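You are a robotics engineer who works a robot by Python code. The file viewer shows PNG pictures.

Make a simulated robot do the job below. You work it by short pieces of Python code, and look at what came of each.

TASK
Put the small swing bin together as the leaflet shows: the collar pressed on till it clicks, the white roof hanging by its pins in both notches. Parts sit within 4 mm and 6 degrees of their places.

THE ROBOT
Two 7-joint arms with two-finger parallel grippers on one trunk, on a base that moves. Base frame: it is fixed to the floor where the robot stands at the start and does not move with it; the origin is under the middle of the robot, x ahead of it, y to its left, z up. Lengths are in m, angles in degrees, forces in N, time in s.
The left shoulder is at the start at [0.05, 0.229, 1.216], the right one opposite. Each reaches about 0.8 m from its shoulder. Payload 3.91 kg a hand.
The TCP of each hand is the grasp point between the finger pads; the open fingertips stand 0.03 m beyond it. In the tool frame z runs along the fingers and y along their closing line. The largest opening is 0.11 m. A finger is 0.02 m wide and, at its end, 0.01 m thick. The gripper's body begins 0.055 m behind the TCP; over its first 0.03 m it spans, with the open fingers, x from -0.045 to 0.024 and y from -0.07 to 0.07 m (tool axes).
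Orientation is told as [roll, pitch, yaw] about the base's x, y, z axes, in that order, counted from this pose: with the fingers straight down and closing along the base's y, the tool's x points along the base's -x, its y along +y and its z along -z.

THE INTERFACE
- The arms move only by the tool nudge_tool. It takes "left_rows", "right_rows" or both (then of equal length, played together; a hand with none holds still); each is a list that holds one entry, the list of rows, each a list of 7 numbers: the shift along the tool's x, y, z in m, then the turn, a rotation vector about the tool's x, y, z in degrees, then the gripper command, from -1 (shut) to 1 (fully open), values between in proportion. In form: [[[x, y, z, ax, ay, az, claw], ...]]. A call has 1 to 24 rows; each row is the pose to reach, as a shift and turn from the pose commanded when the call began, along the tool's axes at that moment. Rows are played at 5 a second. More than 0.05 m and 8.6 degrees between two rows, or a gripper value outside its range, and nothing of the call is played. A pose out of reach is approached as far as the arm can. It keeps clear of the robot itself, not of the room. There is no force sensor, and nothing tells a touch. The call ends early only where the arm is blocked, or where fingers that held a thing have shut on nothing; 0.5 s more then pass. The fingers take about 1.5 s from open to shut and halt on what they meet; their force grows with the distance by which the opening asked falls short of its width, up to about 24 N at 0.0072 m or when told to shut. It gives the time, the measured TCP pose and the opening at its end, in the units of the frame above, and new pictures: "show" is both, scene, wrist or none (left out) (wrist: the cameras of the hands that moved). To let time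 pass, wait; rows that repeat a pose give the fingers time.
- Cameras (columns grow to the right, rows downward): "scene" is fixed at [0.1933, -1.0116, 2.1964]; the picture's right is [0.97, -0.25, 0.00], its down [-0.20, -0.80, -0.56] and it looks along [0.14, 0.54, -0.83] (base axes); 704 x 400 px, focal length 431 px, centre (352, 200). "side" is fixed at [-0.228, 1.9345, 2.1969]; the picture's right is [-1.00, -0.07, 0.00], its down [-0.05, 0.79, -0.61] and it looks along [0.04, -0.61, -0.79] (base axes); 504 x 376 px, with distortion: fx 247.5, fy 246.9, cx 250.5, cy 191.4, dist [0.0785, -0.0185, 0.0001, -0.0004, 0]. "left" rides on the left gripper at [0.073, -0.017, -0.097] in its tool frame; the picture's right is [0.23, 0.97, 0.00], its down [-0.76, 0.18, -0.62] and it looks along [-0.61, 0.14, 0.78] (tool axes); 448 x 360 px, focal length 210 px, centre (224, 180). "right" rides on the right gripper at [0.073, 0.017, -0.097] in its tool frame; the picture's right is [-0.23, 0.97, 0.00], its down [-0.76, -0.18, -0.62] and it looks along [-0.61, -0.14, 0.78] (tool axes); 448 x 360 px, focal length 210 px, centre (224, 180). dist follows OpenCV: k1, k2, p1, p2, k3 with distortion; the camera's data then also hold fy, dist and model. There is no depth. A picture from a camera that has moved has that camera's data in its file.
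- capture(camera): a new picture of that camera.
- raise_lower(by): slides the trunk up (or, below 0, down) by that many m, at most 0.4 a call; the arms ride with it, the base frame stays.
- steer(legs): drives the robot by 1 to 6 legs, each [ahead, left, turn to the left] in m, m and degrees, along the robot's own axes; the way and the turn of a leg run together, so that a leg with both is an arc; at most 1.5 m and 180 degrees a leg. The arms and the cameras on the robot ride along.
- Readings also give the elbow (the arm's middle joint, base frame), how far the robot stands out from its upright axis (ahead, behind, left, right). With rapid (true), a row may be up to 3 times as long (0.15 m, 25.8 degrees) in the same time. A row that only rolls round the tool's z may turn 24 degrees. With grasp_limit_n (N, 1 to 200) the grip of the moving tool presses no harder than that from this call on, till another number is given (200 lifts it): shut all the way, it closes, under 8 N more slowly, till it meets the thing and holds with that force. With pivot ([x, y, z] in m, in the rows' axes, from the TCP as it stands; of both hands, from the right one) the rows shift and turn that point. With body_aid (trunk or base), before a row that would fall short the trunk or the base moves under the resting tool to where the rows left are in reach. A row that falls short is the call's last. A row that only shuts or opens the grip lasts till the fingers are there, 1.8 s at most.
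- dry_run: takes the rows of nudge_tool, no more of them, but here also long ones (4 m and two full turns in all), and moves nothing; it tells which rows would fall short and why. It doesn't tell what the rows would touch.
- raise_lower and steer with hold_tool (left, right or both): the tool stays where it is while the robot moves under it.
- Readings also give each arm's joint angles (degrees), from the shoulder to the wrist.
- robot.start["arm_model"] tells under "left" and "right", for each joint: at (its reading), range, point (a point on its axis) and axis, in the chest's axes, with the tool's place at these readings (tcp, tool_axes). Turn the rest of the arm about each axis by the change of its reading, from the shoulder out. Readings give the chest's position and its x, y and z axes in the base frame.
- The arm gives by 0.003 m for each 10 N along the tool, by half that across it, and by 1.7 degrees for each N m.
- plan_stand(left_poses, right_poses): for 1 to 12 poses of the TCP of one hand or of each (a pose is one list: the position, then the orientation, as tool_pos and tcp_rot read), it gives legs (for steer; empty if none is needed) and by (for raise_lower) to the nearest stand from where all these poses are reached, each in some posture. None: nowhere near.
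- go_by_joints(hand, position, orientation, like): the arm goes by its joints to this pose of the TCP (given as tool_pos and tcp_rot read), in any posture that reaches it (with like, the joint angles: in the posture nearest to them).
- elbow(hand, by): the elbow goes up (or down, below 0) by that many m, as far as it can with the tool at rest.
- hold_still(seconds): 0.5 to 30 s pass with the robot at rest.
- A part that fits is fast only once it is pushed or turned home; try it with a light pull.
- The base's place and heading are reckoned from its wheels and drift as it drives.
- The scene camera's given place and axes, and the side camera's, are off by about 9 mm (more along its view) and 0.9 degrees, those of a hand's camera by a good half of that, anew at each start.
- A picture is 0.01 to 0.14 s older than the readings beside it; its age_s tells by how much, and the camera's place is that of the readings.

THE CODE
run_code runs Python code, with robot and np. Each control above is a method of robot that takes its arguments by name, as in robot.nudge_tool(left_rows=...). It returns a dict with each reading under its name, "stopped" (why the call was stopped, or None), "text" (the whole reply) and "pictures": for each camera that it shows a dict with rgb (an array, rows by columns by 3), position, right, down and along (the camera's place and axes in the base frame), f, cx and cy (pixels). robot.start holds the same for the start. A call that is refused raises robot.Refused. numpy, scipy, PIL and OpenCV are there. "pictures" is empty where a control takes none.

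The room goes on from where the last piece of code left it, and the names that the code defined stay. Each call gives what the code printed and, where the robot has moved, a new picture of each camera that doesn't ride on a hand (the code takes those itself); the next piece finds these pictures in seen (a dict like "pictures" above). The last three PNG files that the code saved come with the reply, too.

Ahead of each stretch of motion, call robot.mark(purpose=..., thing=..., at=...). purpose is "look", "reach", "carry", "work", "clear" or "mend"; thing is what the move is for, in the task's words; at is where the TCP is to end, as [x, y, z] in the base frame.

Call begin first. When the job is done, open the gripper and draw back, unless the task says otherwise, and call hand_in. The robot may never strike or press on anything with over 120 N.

Request:
begin()

```text
The code runs in /workdir/runs/start0.
time_s: 0.0
left_tool_pos: [0.3508, -0.0137, 1.1875]
left_tcp_rot: [0.0, 0.0, 0.0]
left_gripper_width: 0.1101
left_joint angles: [111.3, 13.5, -82.5, 100.7, -67.1, 97.8, -89.9]
left_elbow: [0.3345, 0.2821, 1.3299]
right_tool_pos: [0.3648, -0.3128, 1.2355]
right_tcp_rot: [0.0, 0.0, 0.1]
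right_gripper_width: 0.1101
right_joint angles: [-17.7, 123.0, 40.5, 109.0, -54.0, 95.9, -142.5]
right_elbow: [0.1194, -0.4806, 1.3819]
trunk travel left (down, up): [-0.436, 0.067]
robot x, y, heading: [-0.0005, -0.0022, 0.1]
stands out: [0.412, 0.295, 0.334, 0.556]
chest position: [-0.0001, 0.0006, 1.2171]
chest axes: [[1.0, 0.0, 0.0], [0.0, 1.0, 0.0], [0.0, 0.0, 1.0]]
at 0 s; pictures: scene, side
```

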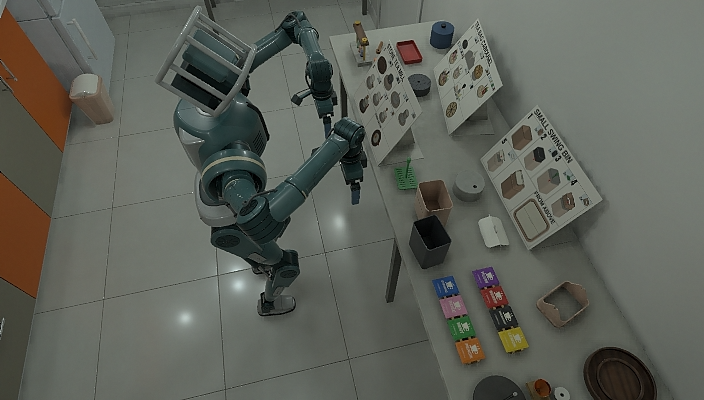

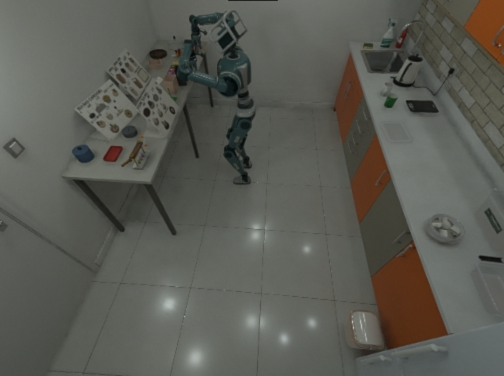

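```python
from PIL import Image
import cv2
print(robot.start.keys())
print(robot.start['text'])
for k,p in robot.start['pictures'].items():
    print(k,{a:b for a,b in p.items() if a!='rgb'})
print(robot.start['arm_model'])
def crop(p,x0,y0,x1,y1,s,name):
    rgb=p['rgb'] if isinstance(p,dict) else p
    im=Image.fromarray(np.asarray(rgb).astype(np.uint8)).crop((x0,y0,x1,y1)).resize((int((x1-x0)*s),int((y1-y0)*s)),Image.LANCZOS)
    im.save(name)
sc=robot.start['pictures']['scene']
crop(sc,470,95,620,260,6,'a.png')
crop(sc,380,140,620,350,5,'b.png')
```

```text
dict_keys(['stopped', 'text', 'time_s', 'left_tool_pos', 'left_tcp_rot', 'left_gripper_width', 'left_joint angles', 'left_elbow', 'right_tool_pos', 'right_tcp_rot', 'right_gripper_width', 'right_joint angles', 'right_elbow', 'trunk travel left (down, up)', 'robot x, y, heading', 'stands out', 'chest position', 'chest axes', 'pictures', 'arm_model'])
time_s: 0.0
left_tool_pos: [0.3508, -0.0137, 1.1875]
left_tcp_rot: [0.0, 0.0, 0.0]
left_gripper_width: 0.1101
left_joint angles: [111.3, 13.5, -82.5, 100.7, -67.1, 97.8, -89.9]
left_elbow: [0.3345, 0.2821, 1.3299]
right_tool_pos: [0.3648, -0.3128, 1.2355]
right_tcp_rot: [0.0, 0.0, 0.1]
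right_gripper_width: 0.1101
right_joint angles: [-17.7, 123.0, 40.5, 109.0, -54.0, 95.9, -142.5]
right_elbow: [0.1194, -0.4806, 1.3819]
trunk travel left (down, up): [-0.436, 0.067]
robot x, y, heading: [-0.0005, -0.0022, 0.1]
stands out: [0.412, 0.295, 0.334, 0.556]
chest position: [-0.0001, 0.0006, 1.2171]
chest axes: [[1.0, 0.0, 0.0], [0.0, 1.0, 0.0], [0.0, 0.0, 1.0]]
scene {'position': array([ 0.1933, -1.0116,  2.1964]), 'right': array([ 0.9691, -0.2465,  0.    ]), 'down': array([-0.2044, -0.8035, -0.5592]), 'along': array([ 0.1378,  0.5419, -0.8291]), 'f': 431.3, 'cx': 352.0, 'cy': 200.0, 'age_s': 0.025}
right {'position': array([ 0.2918, -0.2955,  1.332 ]), 'right': array([2.250e-01, 9.743e-01, 5.000e-04]), 'down': array([ 0.7628, -0.1765,  0.6222]), 'along': array([ 0.6063, -0.1396, -0.7829]), 'f': 209.8, 'cx': 224.0, 'cy': 180.0, 'age_s': 0.038}
left {'position': array([ 0.2784, -0.0317,  1.2858]), 'right': array([-0.2266,  0.974 , -0.0011]), 'down': array([0.7625, 0.1781, 0.622 ]), 'along': array([ 0.606 ,  0.1401, -0.7831]), 'f': 209.8, 'cx': 224.0, 'cy': 180.0, 'age_s': 0.024}
side {'position': array([-0.228 ,  1.9345,  2.1969]), 'right': array([-0.9978, -0.0665,  0.    ]), 'down': array([-0.0529,  0.7925, -0.6076]), 'along': array([ 0.0404, -0.6063, -0.7942]), 'f': 247.5, 'cx': 250.5, 'cy': 191.4, 'fy': 246.9, 'dist': array([ 0.0785, -0.0185,  0.0001, -0.0004,  0.    ]), 'model': 'radial', 'age_s': 0.015}
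{'left': {'at': [111.25, 13.53, -82.52, 100.68, -67.14, 97.83, -89.87], 'range': [[-66.0, 170.0], [-23.0, 147.0], [-147.0, 147.0], [2.0, 144.0], [-164.0, 164.0], [-115.0, 115.0], [-172.0, 172.0]], 'point': [[0.05, 0.1646, 0.0], [0.05, 0.229, 0.0], [0.1343, 0.2508, 0.0328], [0.3343, 0.2822, 0.1134], [0.3525, 0.1882, 0.1342], [0.3521, -0.0139, 0.162], [0.3521, -0.0139, 0.107]], 'axis': [[0.0, -1.0, 0.0], [-0.3625, 0.0, 0.932], [-0.9061, -0.2339, -0.3524], [0.3878, -0.1266, -0.913], [0.0019, 0.9906, -0.1366], [1.0, -0.002, -0.0004], [0.0004, 0.0003, 1.0]], 'slides': [False, False, False, False, False, False, False], 'tcp': [0.3521, -0.014, -0.028], 'tool_axes': [[-1.0, -0.0003, 0.0004], [-0.0003, 1.0, -0.0003], [-0.0004, -0.0003, -1.0]]}, 'right': {'at': [-17.7, 122.98, 40.49, 108.99, -54.0, 95.92, -142.49], 'range': [[-66.0, 170.0], [-23.0, 147.0], [-147.0, 147.0], [2.0, 144.0], [-164.0, 164.0], [-115.0, 115.0], [-172.0, 172.0]], 'point': [[0.05, -0.1646, 0.0], [0.05, -0.229, 0.0], [0.0654, -0.307, 0.0482], [0.1191, -0.482, 0.1665], [0.2037, -0.4372, 0.1881], [0.3644, -0.3134, 0.2092], [0.3643, -0.3133, 0.1542]], 'axis': [[0.0, -1.0, 0.0], [-0.9527, 0.0, 0.304], [0.1655, -0.8388, 0.5186], [-0.4247, 0.414, 0.8052], [0.7878, 0.6073, 0.1032], [-0.6106, 0.7919, 0.0008], [-0.0004, 0.0007, -1.0]], 'slides': [False, False, False, False, False, False, False], 'tcp': [0.3643, -0.3132, 0.0192], 'tool_axes': [[-1.0, -0.0022, 0.0004], [-0.0022, 1.0, 0.0007], [-0.0004, 0.0007, -1.0]]}}
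at 0 s; pictures: a.png, b.png
```

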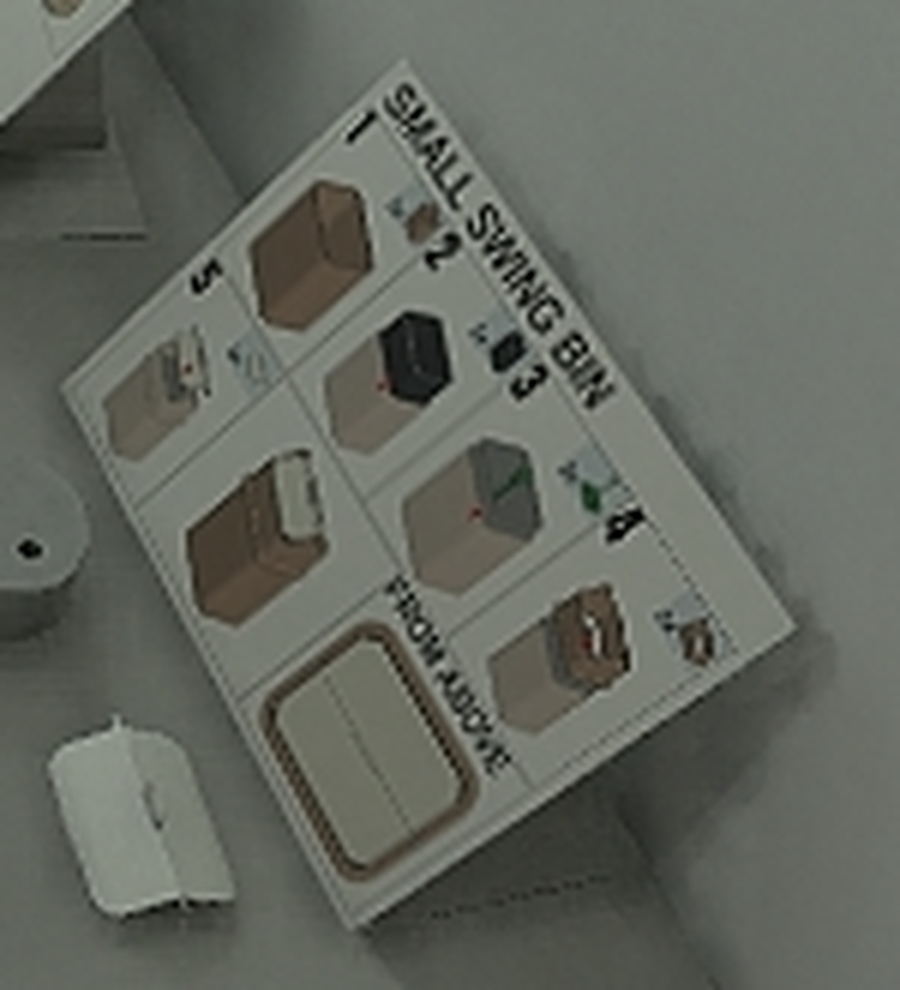

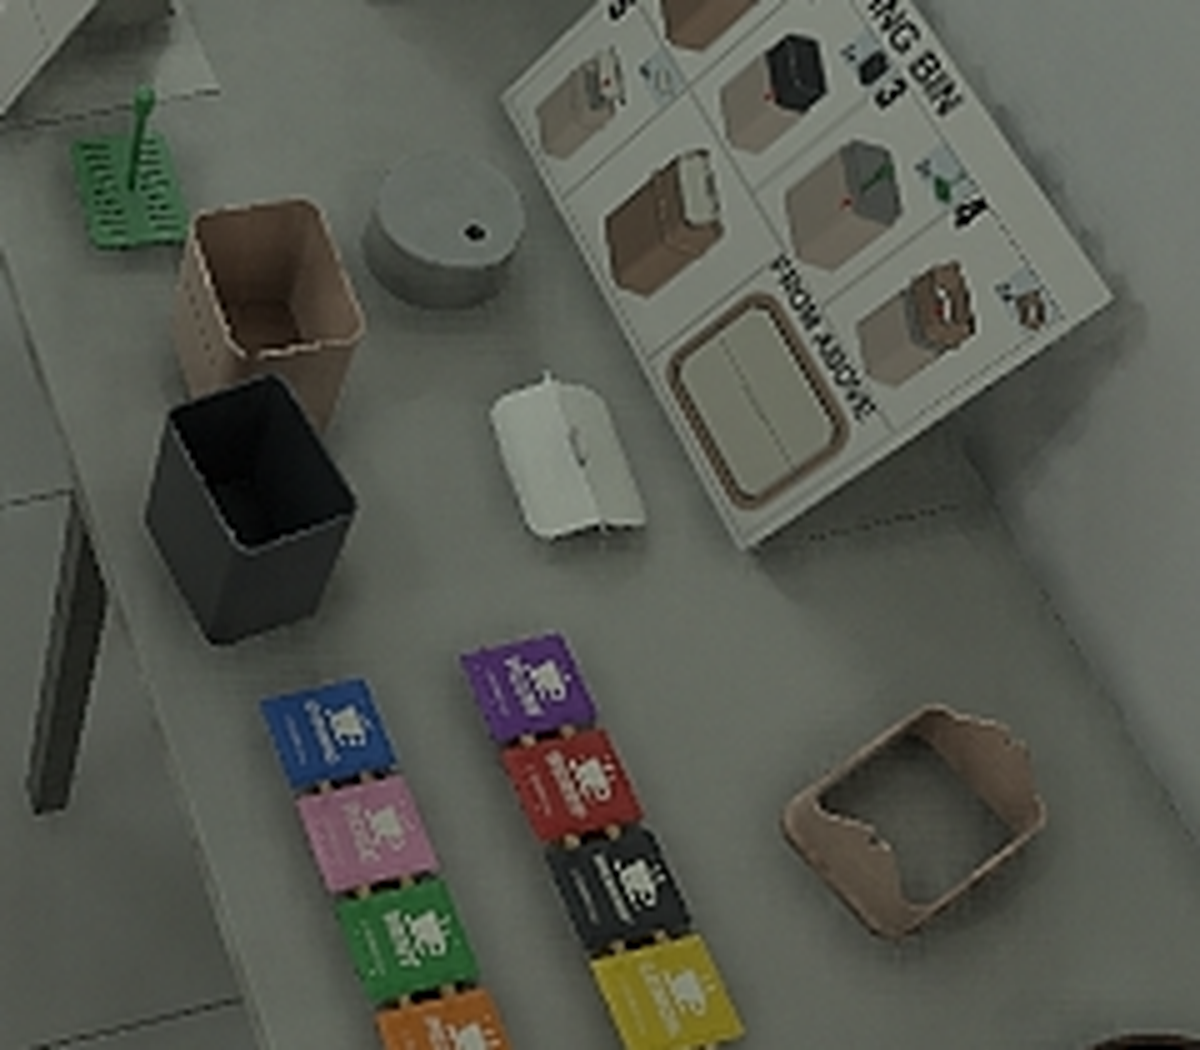

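```python
P0=robot.start['pictures']
crop(P0['left'],0,0,448,360,2.5,'a.png')
crop(P0['right'],0,0,448,360,2.5,'b.png')
crop(P0['side'],50,20,230,190,6,'c.png')
```

```text
at 0 s; pictures: a.png, b.png, c.png
```

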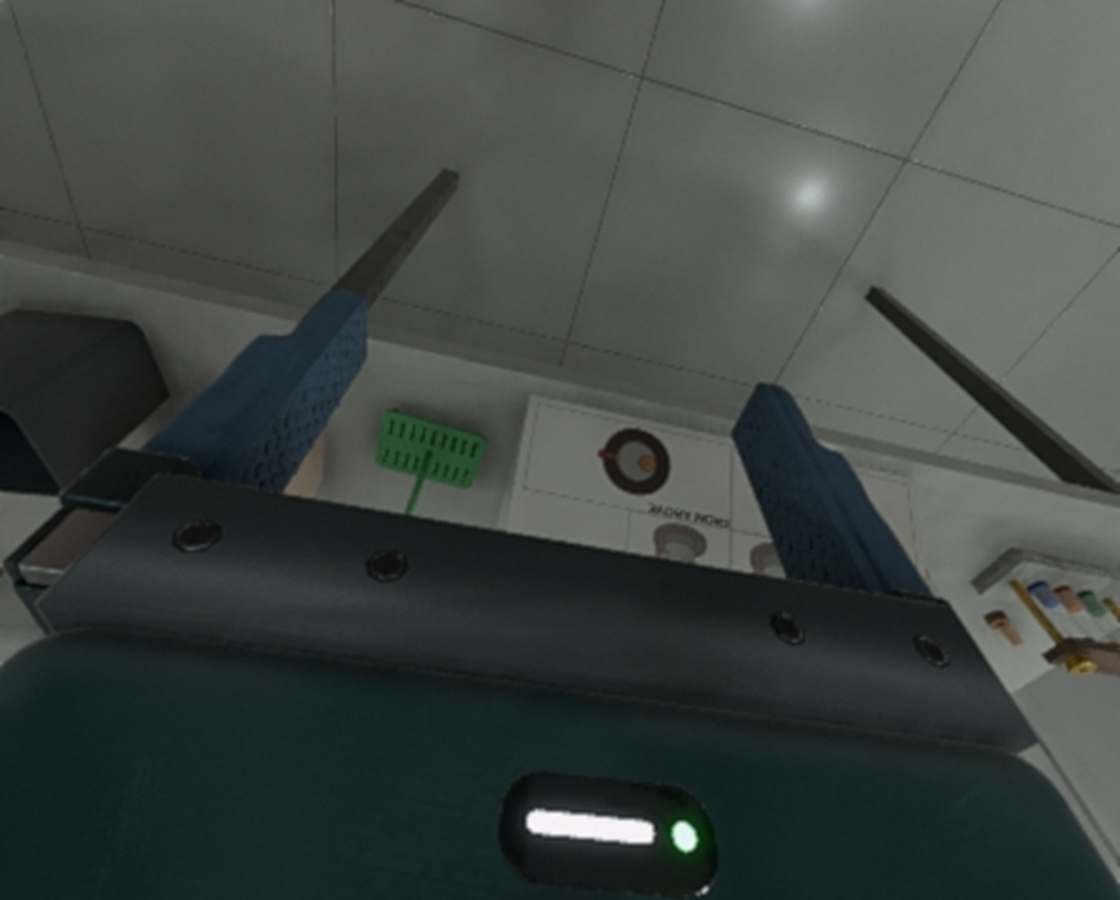

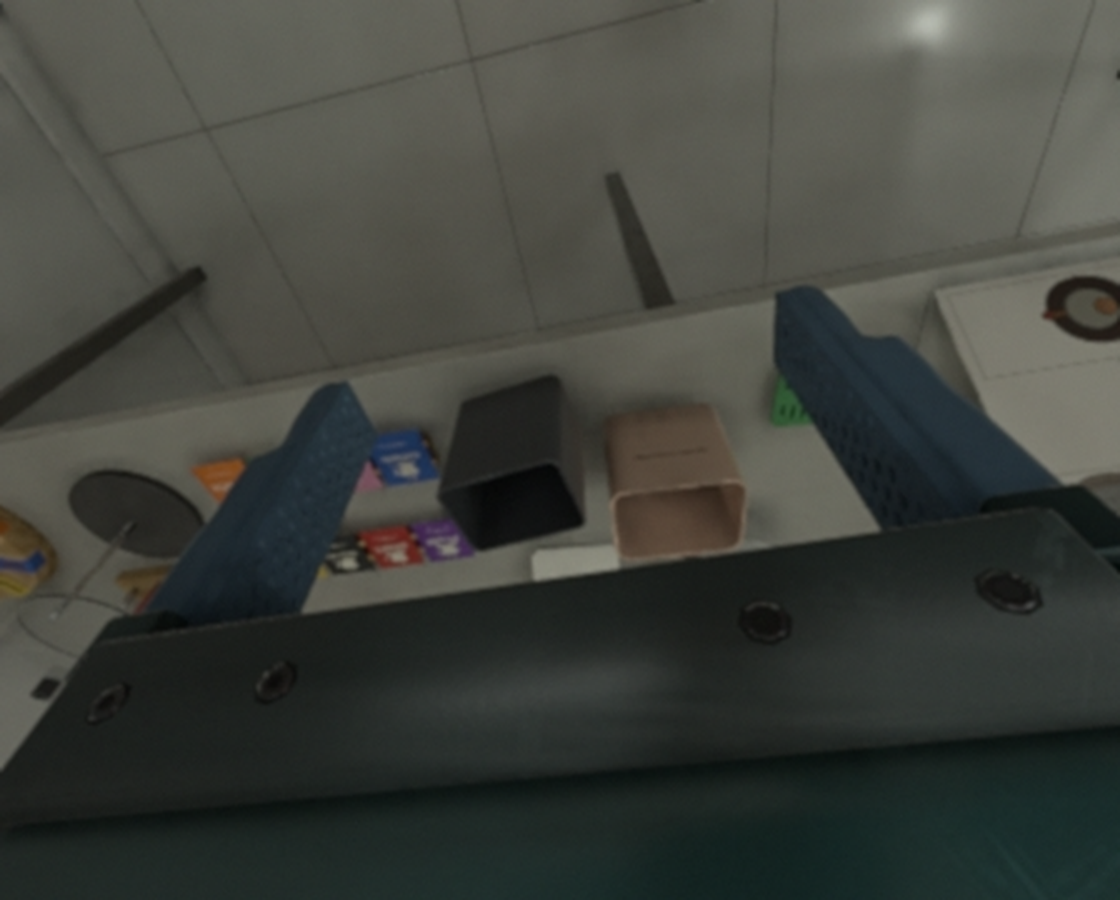

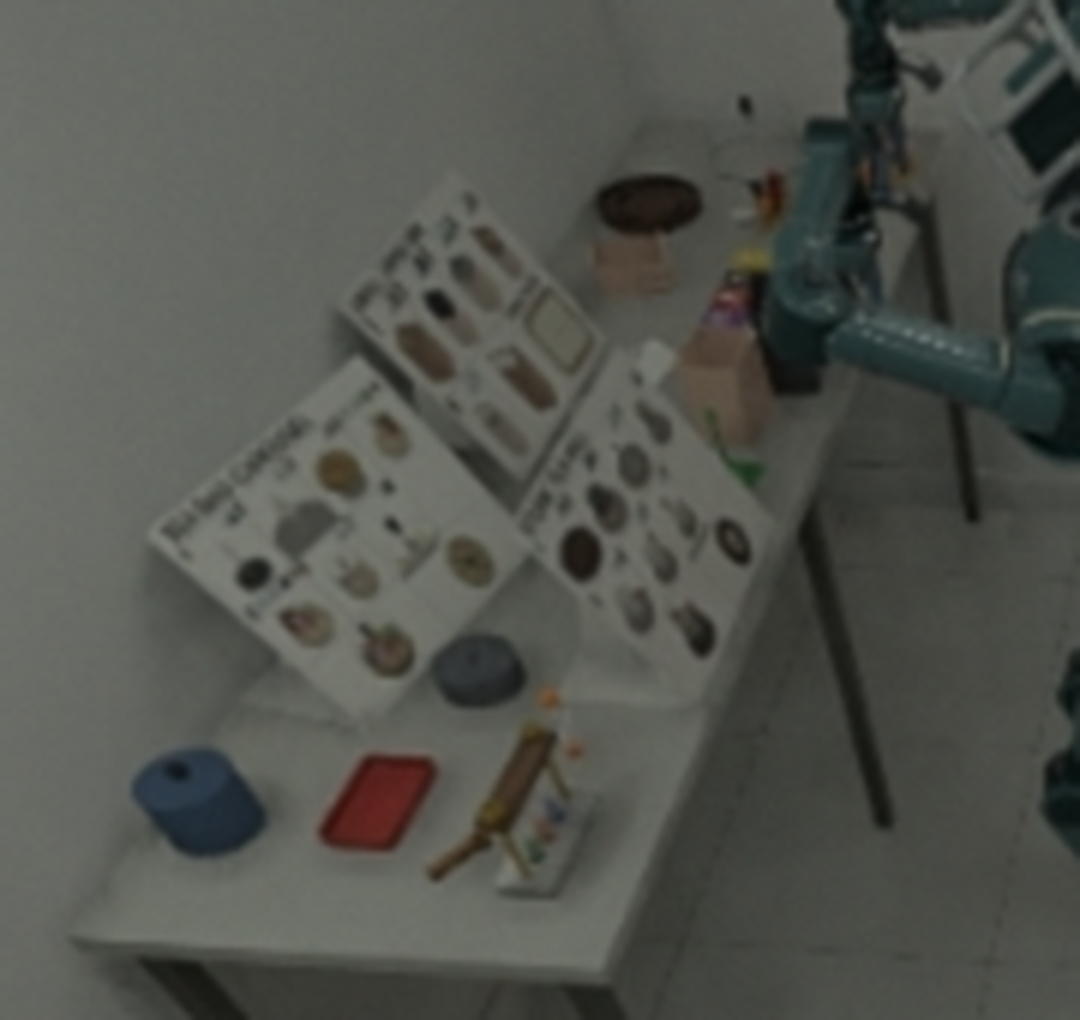

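```python
from scipy.spatial.transform import Rotation as Rot
from scipy.optimize import least_squares
from PIL import ImageDraw
np.set_printoptions(precision=4,suppress=True)
def ray(p,u,v):
    if 'dist' in p and p.get('dist') is not None:
        K=np.array([[p['f'],0,p['cx']],[0,p.get('fy',p['f']),p['cy']],[0,0,1]])
        xy=cv2.undistortPoints(np.array([[[u,v]]],float),K,np.array(p['dist'],float))[0,0]
    else:
        xy=np.array([(u-p['cx'])/p['f'],(v-p['cy'])/p['f']])
    d=np.array(p['along'])+xy[0]*np.array(p['right'])+xy[1]*np.array(p['down'])
    return np.array(p['position'],float),d/np.linalg.norm(d)
def proj(p,X):
    X=np.atleast_2d(X)-np.array(p['position'])
    x=X@np.array(p['right']);y=X@np.array(p['down']);z=X@np.array(p['along'])
    x=x/z;y=y/z
    if 'dist' in p and p.get('dist') is not None:
        k1,k2,p1,p2,k3=p['dist'];r2=x*x+y*y;s=1+k1*r2+k2*r2**2+k3*r2**3
        x,y=x*s+2*p1*x*y+p2*(r2+2*x*x),y*s+p1*(r2+2*y*y)+2*p2*x*y
    return np.stack([p['cx']+p['f']*x,p['cy']+p.get('fy',p['f'])*y],1)
def onz(p,u,v,z):
    o,d=ray(p,u,v);return o+d*(z-o[2])/d[2]
def tri(obs):
    A=np.zeros((3,3));b=np.zeros(3)
    for p,u,v in obs:
        o,d=ray(p,u,v);M=np.eye(3)-np.outer(d,d);A+=M;b+=M@o
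    X=np.linalg.solve(A,b)
    return X,[np.round(proj(p,X)[0]-[u,v],1) for p,u,v in obs]
def gcrop(p,x0,y0,x1,y1,s,name,step=10,gain=1.0,gamma=1.0,pts=None,lines=None):
    rgb=np.asarray(p['rgb'] if isinstance(p,dict) else p).astype(float)
    rgb=np.clip(255*((rgb*gain/255)**gamma),0,255).astype(np.uint8)
    im=Image.fromarray(rgb).crop((x0,y0,x1,y1)).resize((int((x1-x0)*s),int((y1-y0)*s)),Image.BICUBIC)
    d=ImageDraw.Draw(im)
    if step:
        for x in range((x0//step+1)*step,x1,step):
            d.line([((x-x0)*s,0),((x-x0)*s,7)],fill=(255,255,0));d.text(((x-x0)*s+2,8),str(x),fill=(255,255,0))
            for y in range((y0//step+1)*step,y1,step):
                d.ellipse([(x-x0)*s-1,(y-y0)*s-1,(x-x0)*s+1,(y-y0)*s+1],fill=(255,255,0))
        for y in range((y0//step+1)*step,y1,step):
            d.line([(0,(y-y0)*s),(7,(y-y0)*s)],fill=(255,255,0));d.text((9,(y-y0)*s-5),str(y),fill=(255,255,0))
    if pts is not None:
        for u,v in proj(p,pts):
            d.ellipse([(u-x0)*s-2,(v-y0)*s-2,(u-x0)*s+2,(v-y0)*s+2],outline=(255,0,0))
    if lines is not None:
        cols=[(255,0,0),(0,255,255),(255,0,255),(0,255,0),(255,128,0),(80,120,255)]
        for i,L in enumerate(lines):
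            uv=proj(p,L); d.line([((u-x0)*s,(v-y0)*s) for u,v in uv],fill=cols[i%6])
    im.save(name)
r=robot.capture(camera='scene')
print(r.keys())
a=r['pictures']['scene']['rgb'].astype(float);b=sc['rgb'].astype(float)
print(np.abs(a-b).mean())
gcrop(sc,385,150,465,275,10,'a.png',gain=1.6)
gcrop(P0['right'],165,135,335,245,7,'b.png',gain=1.8)
gcrop(P0['left'],0,110,210,220,6,'c.png',gain=1.8)
```

```text
dict_keys(['stopped', 'text', 'taken', 'pictures'])
0.8014382102272727
at 0 s; pictures: a.png, b.png, c.png
```

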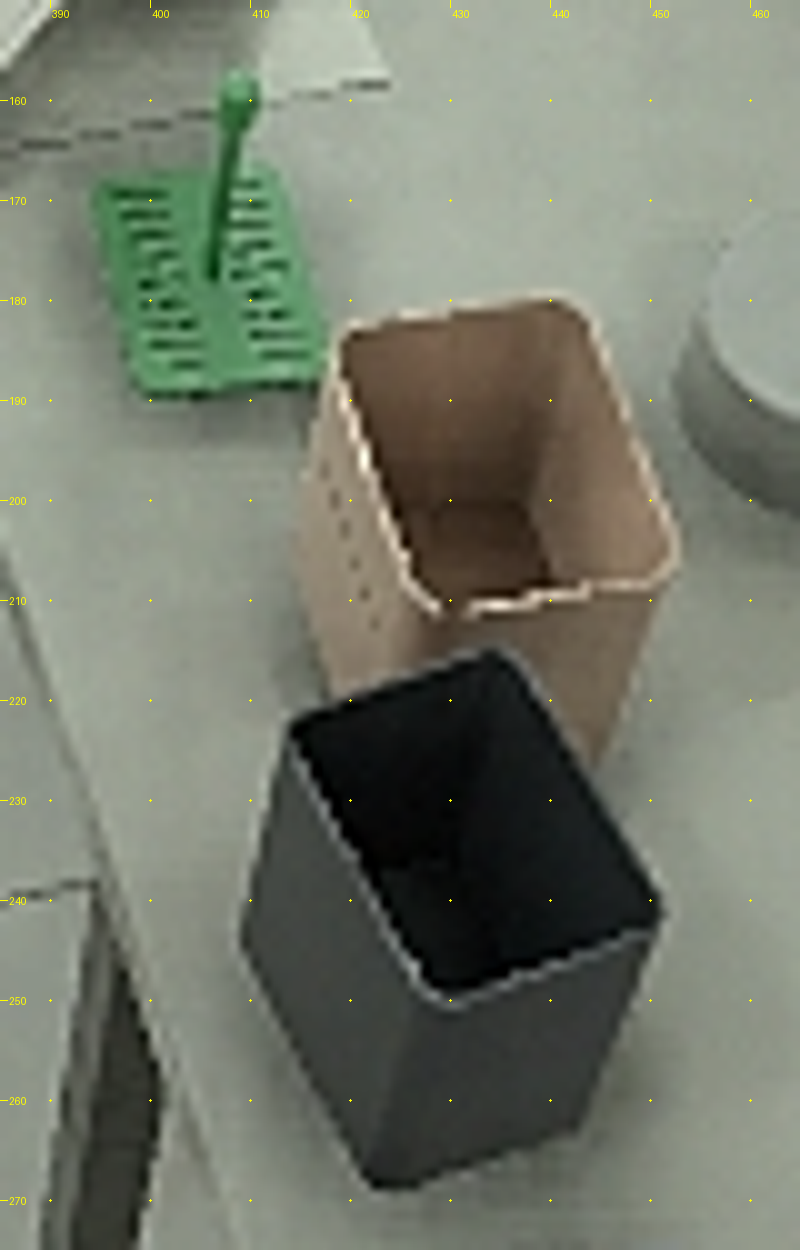

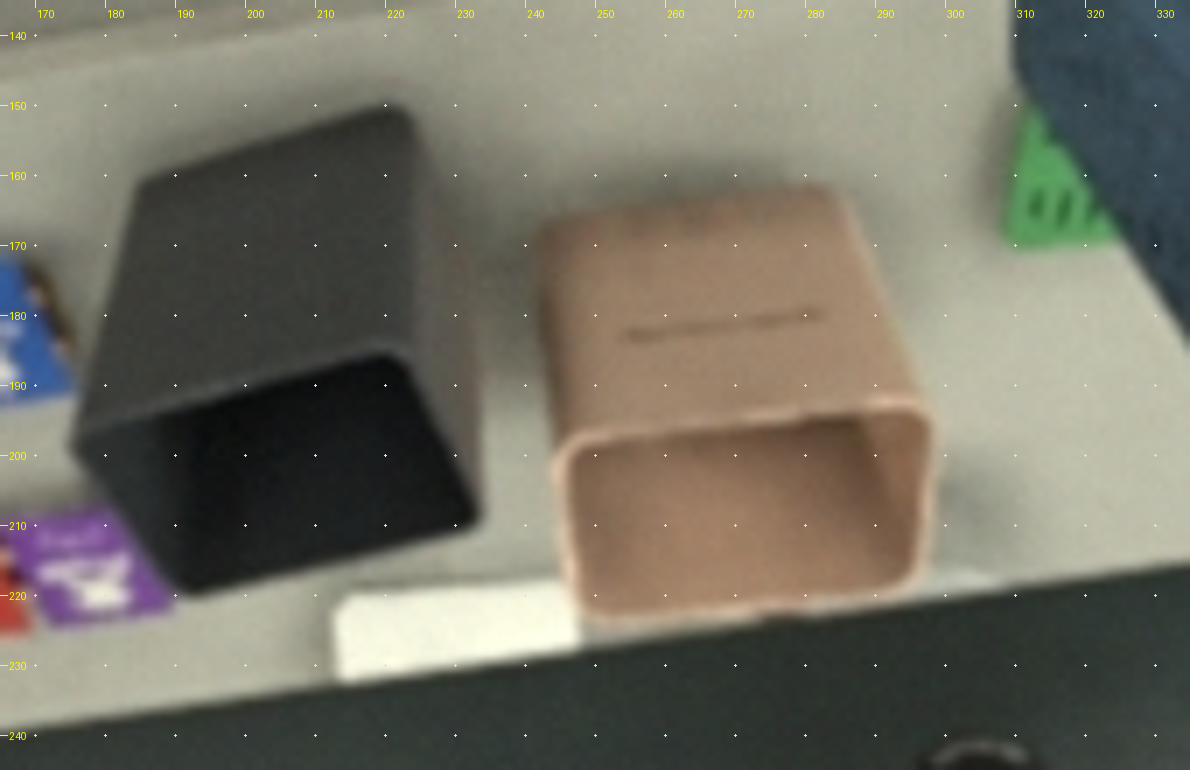

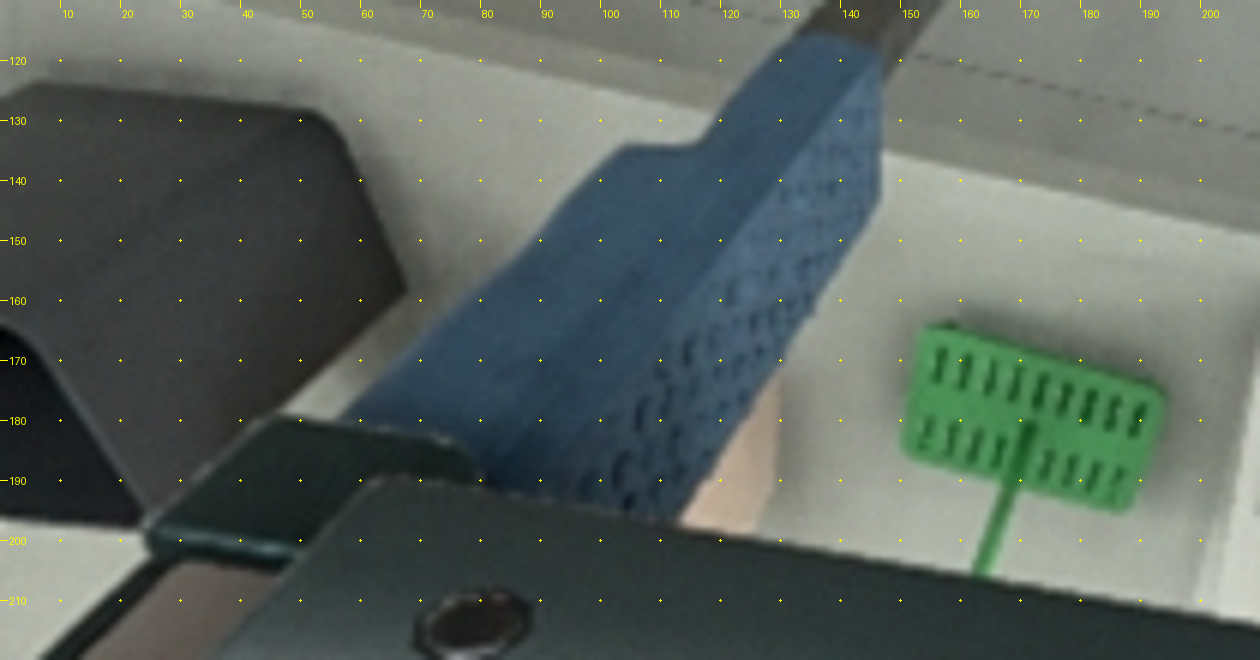

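```python
R0=P0['right'];L0=P0['left'];SD=P0['side']
for n,o in dict(
 l1=[(sc,413.5,222),(R0,222,184)],l2=[(sc,435.5,214.5),(R0,234,210)],l3=[(sc,452,241.5),(R0,191,221)],l4=[(sc,428.5,251.5),(R0,174,197)],
 lb1=[(sc,408.5,244),(R0,223,149),(L0,55,128.5)],lb4=[(sc,422.5,270),(R0,184.5,161),(L0,5,123.5)],
 b1=[(sc,418,183),(R0,299,191.5)],b2=[(sc,443,179.5),(R0,296,219.5)],b3=[(sc,454,207.5),(R0,247,224)],b4=[(sc,427,211.5),(R0,244,198)],
 g0=[(sc,406.3,178),(L0,171.5,180.5)],g1=[(sc,393.5,168),(L0,195,174.5)],g2=[(sc,412.5,166.5),(L0,188,196)],g4=[(sc,398.5,190),(L0,153.5,163)],g3=[(R0,308,170.5),(L0,149.5,186)]).items():
    print(n,*tri(o))
gcrop(sc,465,200,525,260,16,'a.png',gain=1.3,step=5)
gcrop(sc,528,272,598,335,15,'b.png',gain=1.8,step=5)
```

```text
l1 [ 0.5634 -0.3611  0.9961] [array([-0.4,  0.5]), array([0.6, 0.7])]
l2 [ 0.6428 -0.3521  0.9977] [array([-0.2,  0.3]), array([0.3, 0.3])]
l3 [ 0.6569 -0.4601  0.9986] [array([-0.3,  0.5]), array([0.5, 0.5])]
l4 [ 0.5751 -0.4728  0.9953] [array([-0.2,  0.2]), array([0.2, 0.3])]
lb1 [ 0.5656 -0.3596  0.8428] [array([0. , 0.3]), array([ 0.6, -0.7]), array([-0.6,  0.7])]
lb4 [ 0.5789 -0.4686  0.8431] [array([-0.1,  0.9]), array([ 1.8, -0.8]), array([-2.2,  0.8])]
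b1 [ 0.6383 -0.2009  0.9757] [array([-0., -0.]), array([-0.1, -0. ])]
b2 [ 0.7268 -0.2111  0.9812] [array([ 0. , -0.2]), array([-0.3, -0.2])]
b3 [ 0.7189 -0.3323  0.981 ] [array([-0.2,  0.4]), array([0.4, 0.4])]
b4 [ 0.6257 -0.3248  0.9815] [array([-0.1,  0.2]), array([0.2, 0.3])]
g0 [ 0.6451 -0.0882  0.8558] [array([-0.1,  0.2]), array([0.1, 0.3])]
g1 [ 0.6106 -0.0307  0.8577] [array([-0.2,  0.3]), array([0.2, 0.5])]
g2 [ 0.6875 -0.0398  0.8571] [array([ 0.1, -0.1]), array([-0.1, -0.2])]
g4 [ 0.5984 -0.1354  0.8567] [array([-0.1,  0.1]), array([0. , 0.2])]
g3 [ 0.6781 -0.1444  0.8564] [array([-0.2, -0.5]), array([-0. ,  0.6])]
at 0 s; pictures: a.png, b.png
```

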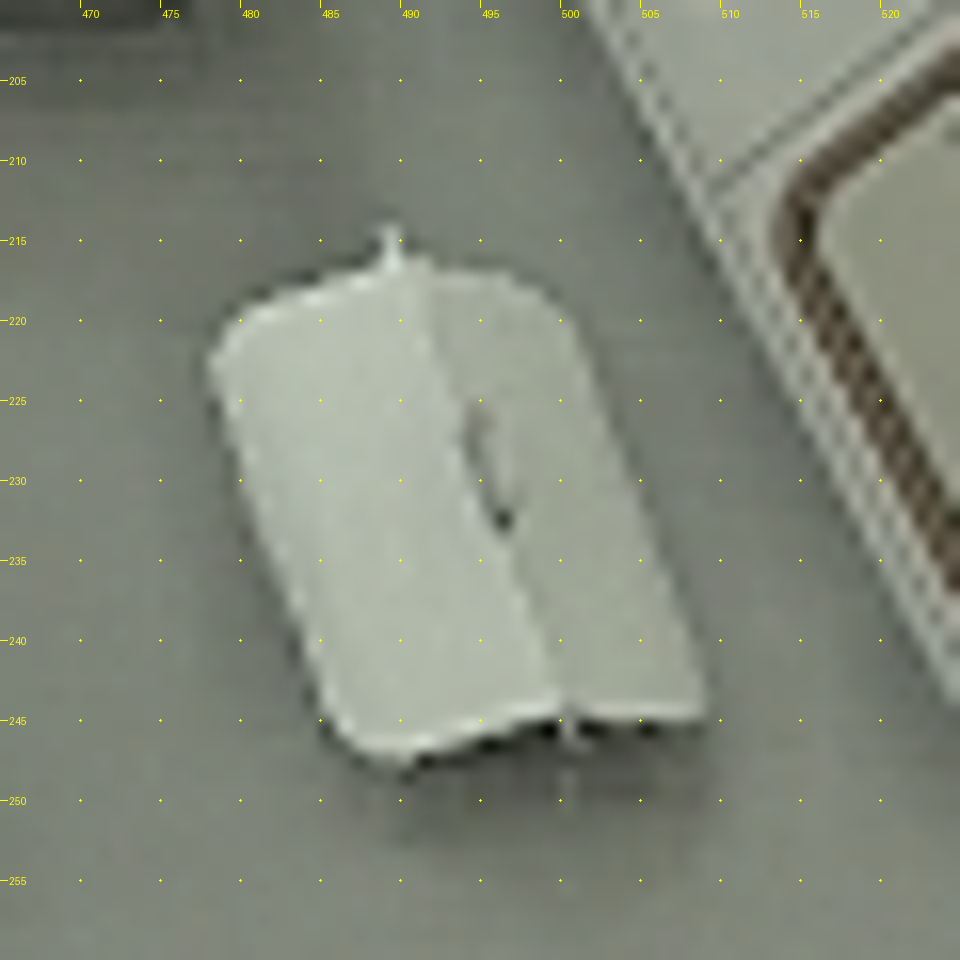

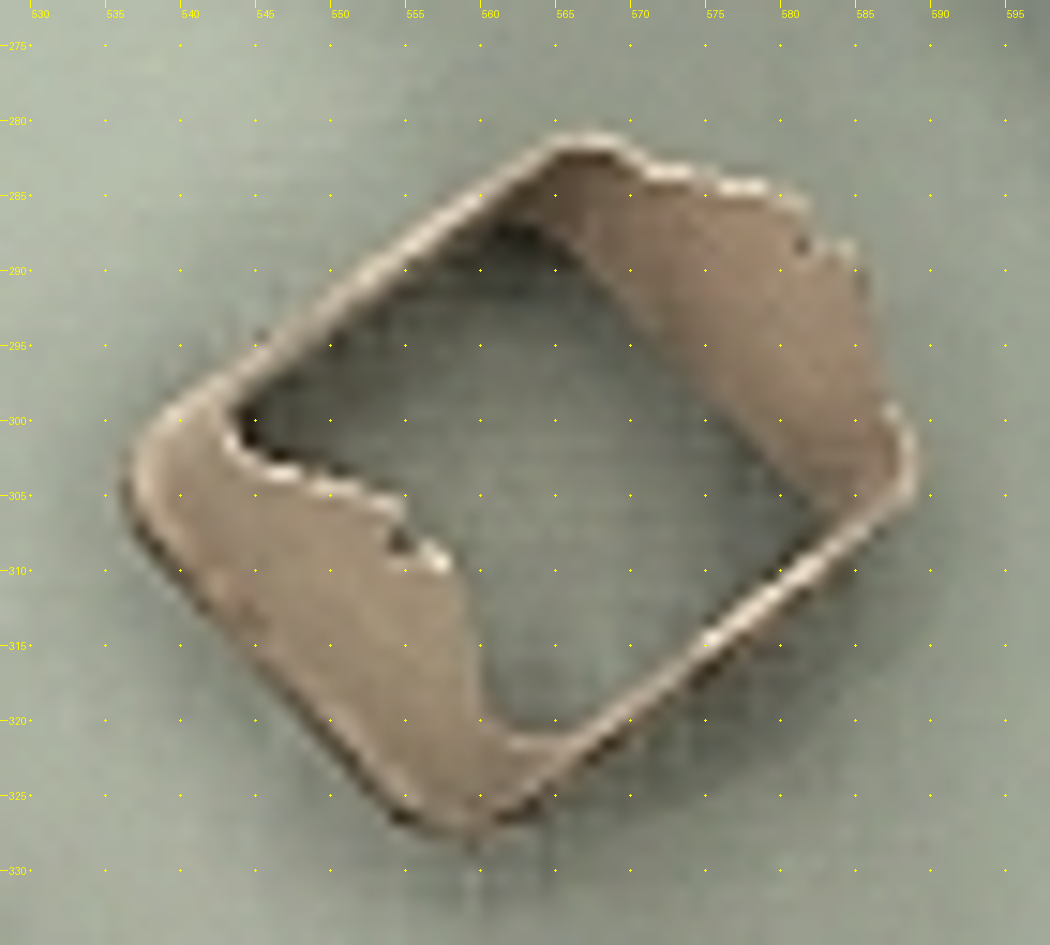

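```python
def avg(cam,n=6):
    ps=[robot.capture(camera=cam)['pictures'][cam] for i in range(n)]
    p=dict(ps[-1]);p['rgb']=np.mean([q['rgb'].astype(float) for q in ps],0);return p
import time
t=time.time();SC=avg('scene',10);print(time.time()-t)
src=np.float32([[470+403/6,95+60/6],[470+795/6,95+628/6],[470+355/6,95+932/6],[470+60/6,95+388/6]])-0.5
W,H=1400,1100
Hm=cv2.getPerspectiveTransform(src,np.float32([[0,0],[W,0],[W,H],[0,H]]))
im=cv2.warpPerspective(SC['rgb'].astype(np.float32),Hm,(W,H),flags=cv2.INTER_LANCZOS4)
Image.fromarray(np.clip(im*1.8,0,255).astype(np.uint8)).save('a.png')
ZT=0.842
for n,(u,v,z) in dict(leafBL=(480,159.7,ZT),leafBR=(529.2,250.3,ZT),roofpinA=(489.3,214.3,ZT+.02),roofpinB=(501,246.5,ZT+.02),fin=(495.5,229,ZT+.035),rA=(477.5,220.5,ZT+.003),rB=(486.5,248.5,ZT+.003),rC=(510,245,ZT+.003),rD=(500,216.5,ZT+.003),
  n1=(555.5,307.5,ZT+.06),n2=(582.5,287,ZT+.06),cA=(534.5,304.5,ZT),cB=(558,330,ZT),cC=(563.5,285,ZT),gtop=(409,159,1.0)).items():
    print(n,onz(sc,u,v,z))
```

```text
3.231123447418213
leafBL [ 0.9683 -0.0635  0.842 ]
leafBR [ 0.9689 -0.4862  0.842 ]
roofpinA [ 0.8852 -0.324   0.862 ]
roofpinB [ 0.8693 -0.4563  0.862 ]
fin [ 0.873  -0.3937  0.877 ]
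rA [ 0.8409 -0.3294  0.845 ]
rB [ 0.8251 -0.4439  0.845 ]
rC [ 0.9113 -0.4516  0.845 ]
rD [ 0.9282 -0.3338  0.845 ]
n1 [ 0.9205 -0.7104  0.902 ]
n2 [ 1.0378 -0.6707  0.902 ]
cA [ 0.893  -0.6705  0.842 ]
cB [ 0.9251 -0.7645  0.842 ]
cC [ 1.0191 -0.6329  0.842 ]
gtop [ 0.6332 -0.1085  1.    ]
at 0 s; pictures: a.png
```

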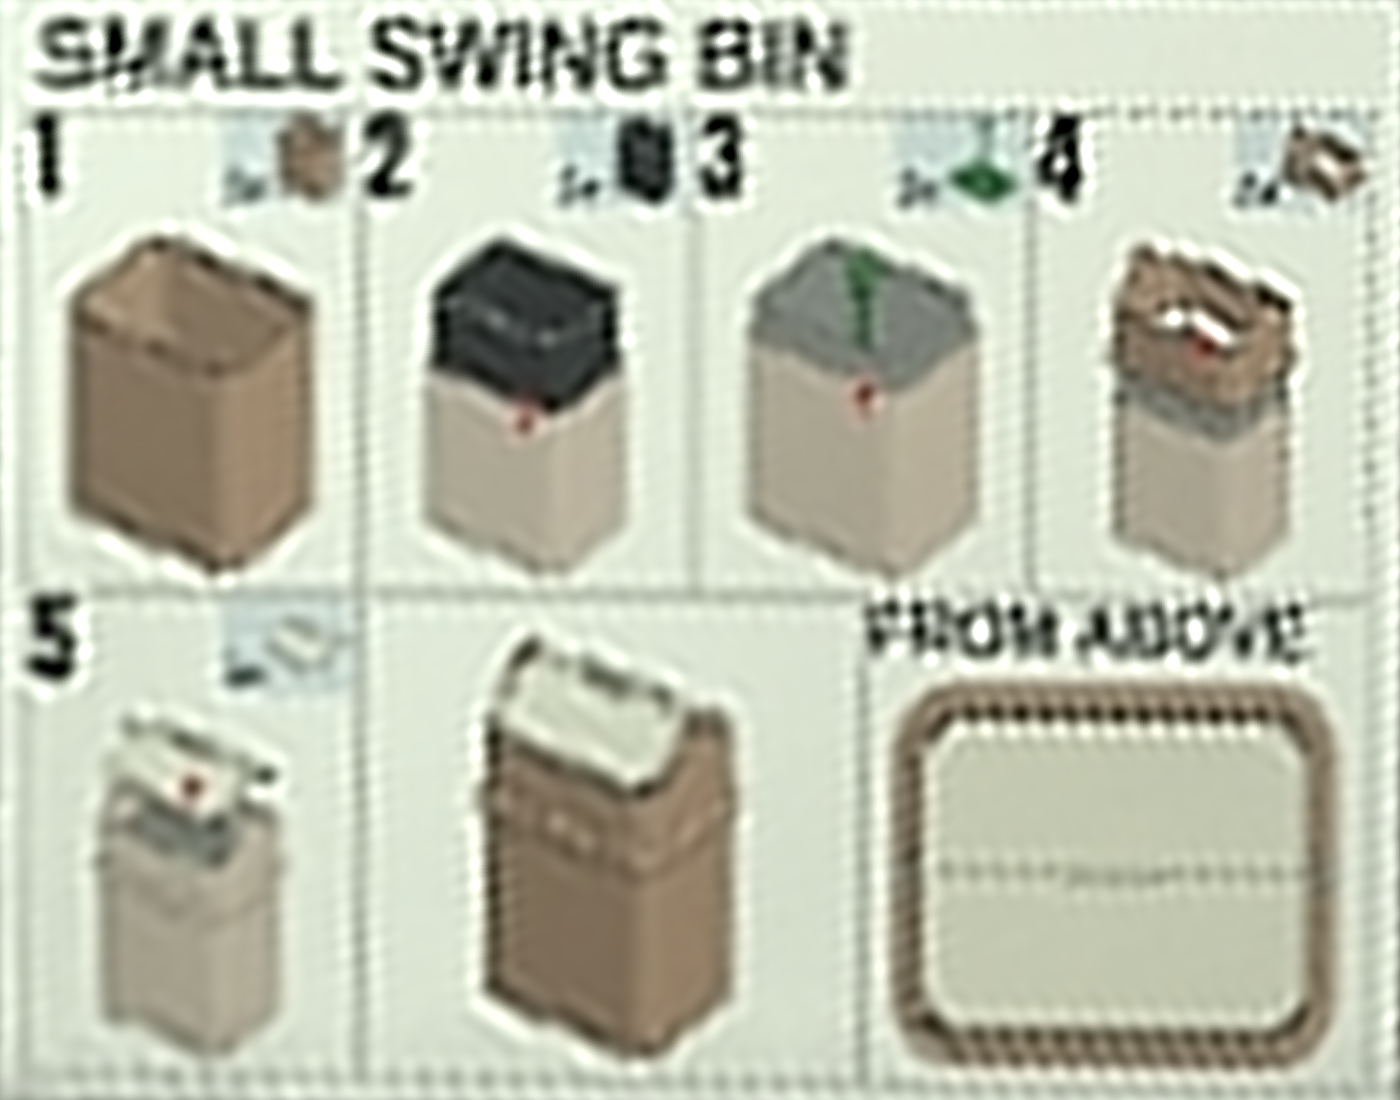

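```python
print('edge',onz(sc,385,205,ZT),onz(sc,409,275,ZT),onz(sc,450,399,ZT),onz(sc,331,38,ZT))
print('leg',onz(sc,389,301,0),onz(R0,245,70,0))
print('back edge',onz(sc,585,255,ZT),onz(sc,620,315,ZT))
print('foot',onz(sc,297,305,0),onz(sc,258,310,0))
print('leaflet2',tri([(sc,378,165),(L0,211.5,158),(R0,374,116)]), tri([(sc,422,111),(SD,50+628/6,20+350/6)]))
print('leaflet top',tri([(sc,602.5,199.7),(SD,50+455/6,20+172/6)]),tri([(sc,537.2,105),(SD,50+335/6,20+305/6)]))
rp=[[0.61,-0.412,1.012,0,0,-83],[0.61,-0.412,1.17,0,0,-83],[0.677,-0.267,1.17,0,0,-95],[0.98,-0.69,0.89,0,0,-162],[0.677,-0.267,1.01,0,0,-95],[0.877,-0.39,0.895,0,0,-97]]
lp=[[0.644,-0.088,0.99,0,0,-6],[0.677,-0.267,1.17,0,0,-5],[0.677,-0.267,0.99,0,0,-5]]
print(robot.plan_stand(left_poses=lp,right_poses=rp)['text'])
print(robot.plan_stand(right_poses=rp)['text'])
print(robot.plan_stand(right_poses=[rp[3]])['text'])
print(robot.plan_stand(left_poses=lp,right_poses=rp[:3])['text'])
gcrop(SD,160,0,300,200,6,'a.png',gain=1.6)
gcrop(SC,140,0,440,330,3.5,'b.png',gain=1.6,step=50)
```

```text
edge [ 0.533  -0.1789  0.842 ] [ 0.5301 -0.4712  0.842 ] [ 0.5218 -0.8681  0.842 ] [0.5595 0.8605 0.842 ]
leg [ 0.5893 -0.2507  0.    ] [ 0.5667 -0.2349  0.    ]
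back edge [ 1.1489 -0.5509  0.842 ] [ 1.1424 -0.77    0.842 ]
foot [ 0.1124 -0.1521  0.    ] [-0.0905 -0.1285  0.    ]
leaflet2 (array([0.5549, 0.0022, 0.8546]), [array([-0.7,  0.2]), array([0.5, 0.9]), array([-1.1,  0.5])]) (array([ 0.6944, -0.0061,  1.1162]), [array([-2.1,  1.5]), array([-1.1, -0.5])])
leaflet top (array([ 1.1012, -0.4922,  1.1124]), [array([-2.1,  1.4]), array([-0.8, -0.6])]) (array([ 1.1098, -0.0729,  1.1147]), [array([-0.3,  0.2]), array([-0.1, -0.1])])
legs: None
by: None
legs: [[0.3, -0.6, 0.0], [0.0, 0.0, 60.0]]
by: 0.0
legs: [[0.3, -0.45, 0.0], [0.0, 0.0, 60.0]]
by: -0.1
legs: [[0.225, -0.225, 0.0]]
by: 0.0
at 0 s; pictures: scene, side, a.png, b.png
```

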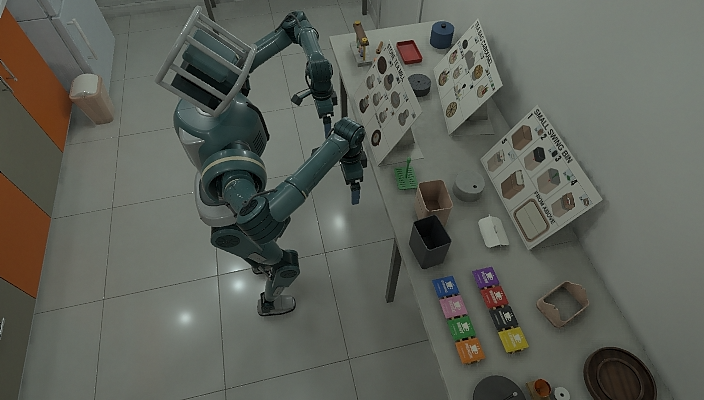

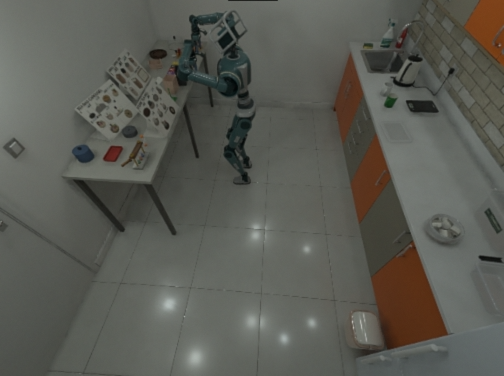

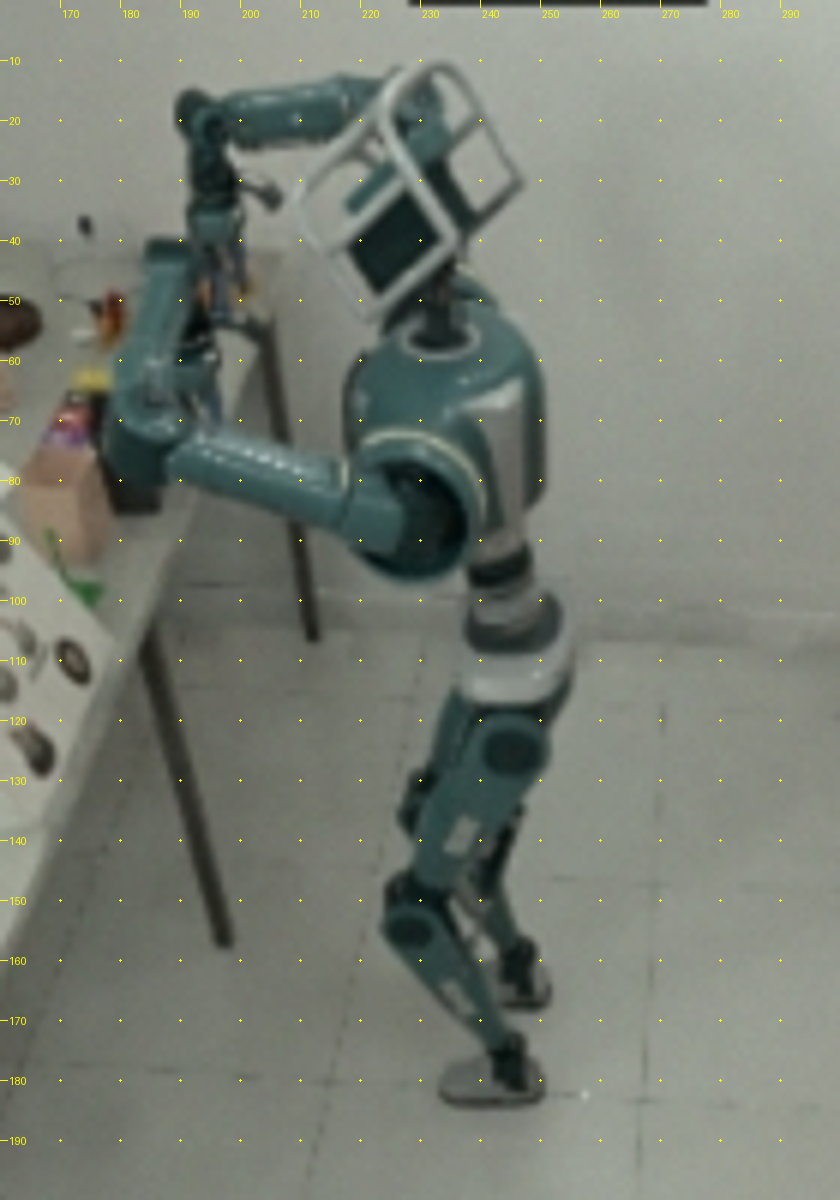

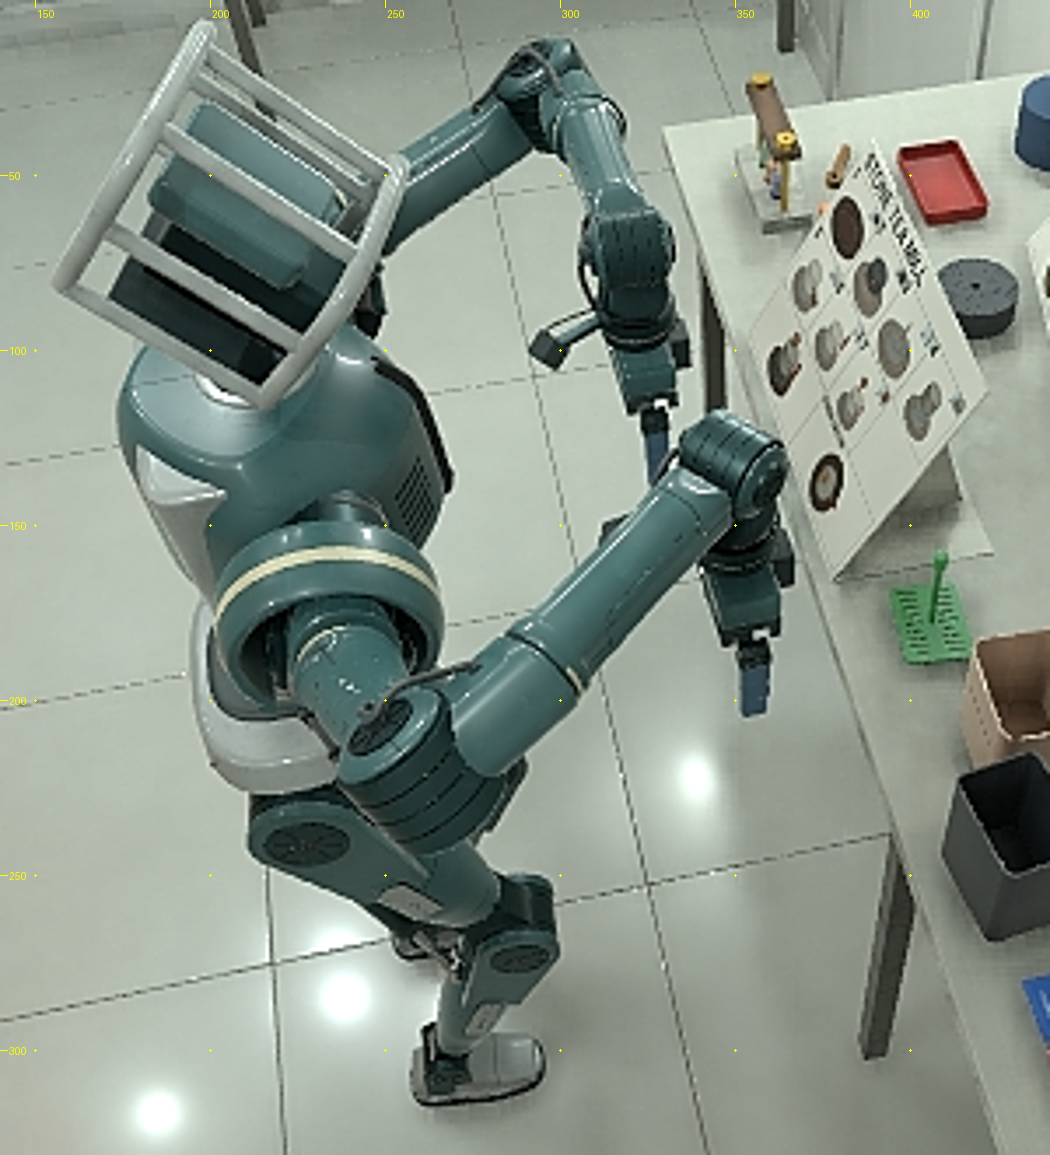

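```python
RD=np.diag([-1.,1,-1])
def Rof(rpy): return Rot.from_euler('xyz',rpy,degrees=True).as_matrix()@RD
def rpyof(R): return Rot.from_matrix(R@RD).as_euler('xyz',degrees=True)
def Rz(a): return Rot.from_euler('z',a,degrees=True).as_matrix()
st=robot.start
CMD={h:[np.array(st[h+'_tool_pos'],float),Rof(st[h+'_tcp_rot']),1.0] for h in('left','right')}
def relrow(h,p,R,g):
    p0,R0_,_=CMD[h]
    return [float(x) for x in list(R0_.T@(np.array(p)-p0))+list(Rot.from_matrix(R0_.T@R).as_rotvec(degrees=True))+[g]]
def asif(stand,p,yaw):
    x,y,hd,dz=stand
    return Rz(-hd)@(np.array(p)-[x,y,dz]),Rof([0,0,yaw-hd])
for stand in [(0.29,-0.42,25,0),(0.30,-0.42,22,-0.04)]:
    seq=[([0.61,-0.412,1.10],-83),([0.61,-0.412,1.012],-83),([0.61,-0.412,1.17],-83),([0.677,-0.267,1.17],-95),([0.677,-0.267,1.01],-95),([0.677,-0.267,1.1],-95),([0.95,-0.68,1.02],-162),([0.98,-0.69,0.96],-162),([0.98,-0.69,0.885],-162),([0.9,-0.62,1.05],-140),([0.677,-0.267,1.08],-95),([0.877,-0.39,1.0],-97),([0.877,-0.39,0.895],-97)]
    rows=[relrow('right',*asif(stand,p,y),1) for p,y in seq]
    try:
        print(stand,robot.dry_run(right_rows=[rows])['text'])
    except robot.Refused as e: print(e)
    seq=[([0.55,-0.05,1.15],-6),([0.644,-0.088,1.08],-6),([0.644,-0.088,0.99],-6),([0.644,-0.088,1.17],-6),([0.677,-0.267,1.17],-5),([0.677,-0.267,0.99],-5)]
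    rows=[relrow('left',*asif(stand,p,y),1) for p,y in seq]
    print(robot.dry_run(left_rows=[rows])['text'])
```

```text
(0.29, -0.42, 25, 0) right hand would fall short: row 4, 5, 6, 7, 8, 9, 10, 11, 12, 13 (row 4: joint 1, 2 at its end (1 is at the shoulder); short by 0.095 m and 7.0 degrees; another posture of the arm reaches the last pose; with body_aid the robot looks for a place from which the rows are in reach)
every row is in reach
(0.3, -0.42, 22, -0.04) right hand would fall short: row 3, 4, 5, 6, 7, 9, 10, 11, 12, 13 (row 3: the arm would meet the other arm; short by 0.016 m and 0.0 degrees; another posture of the arm reaches the last pose; with body_aid the robot looks for a place from which the rows are in reach)
every row is in reach
at 0 s; pictures: scene, side
```

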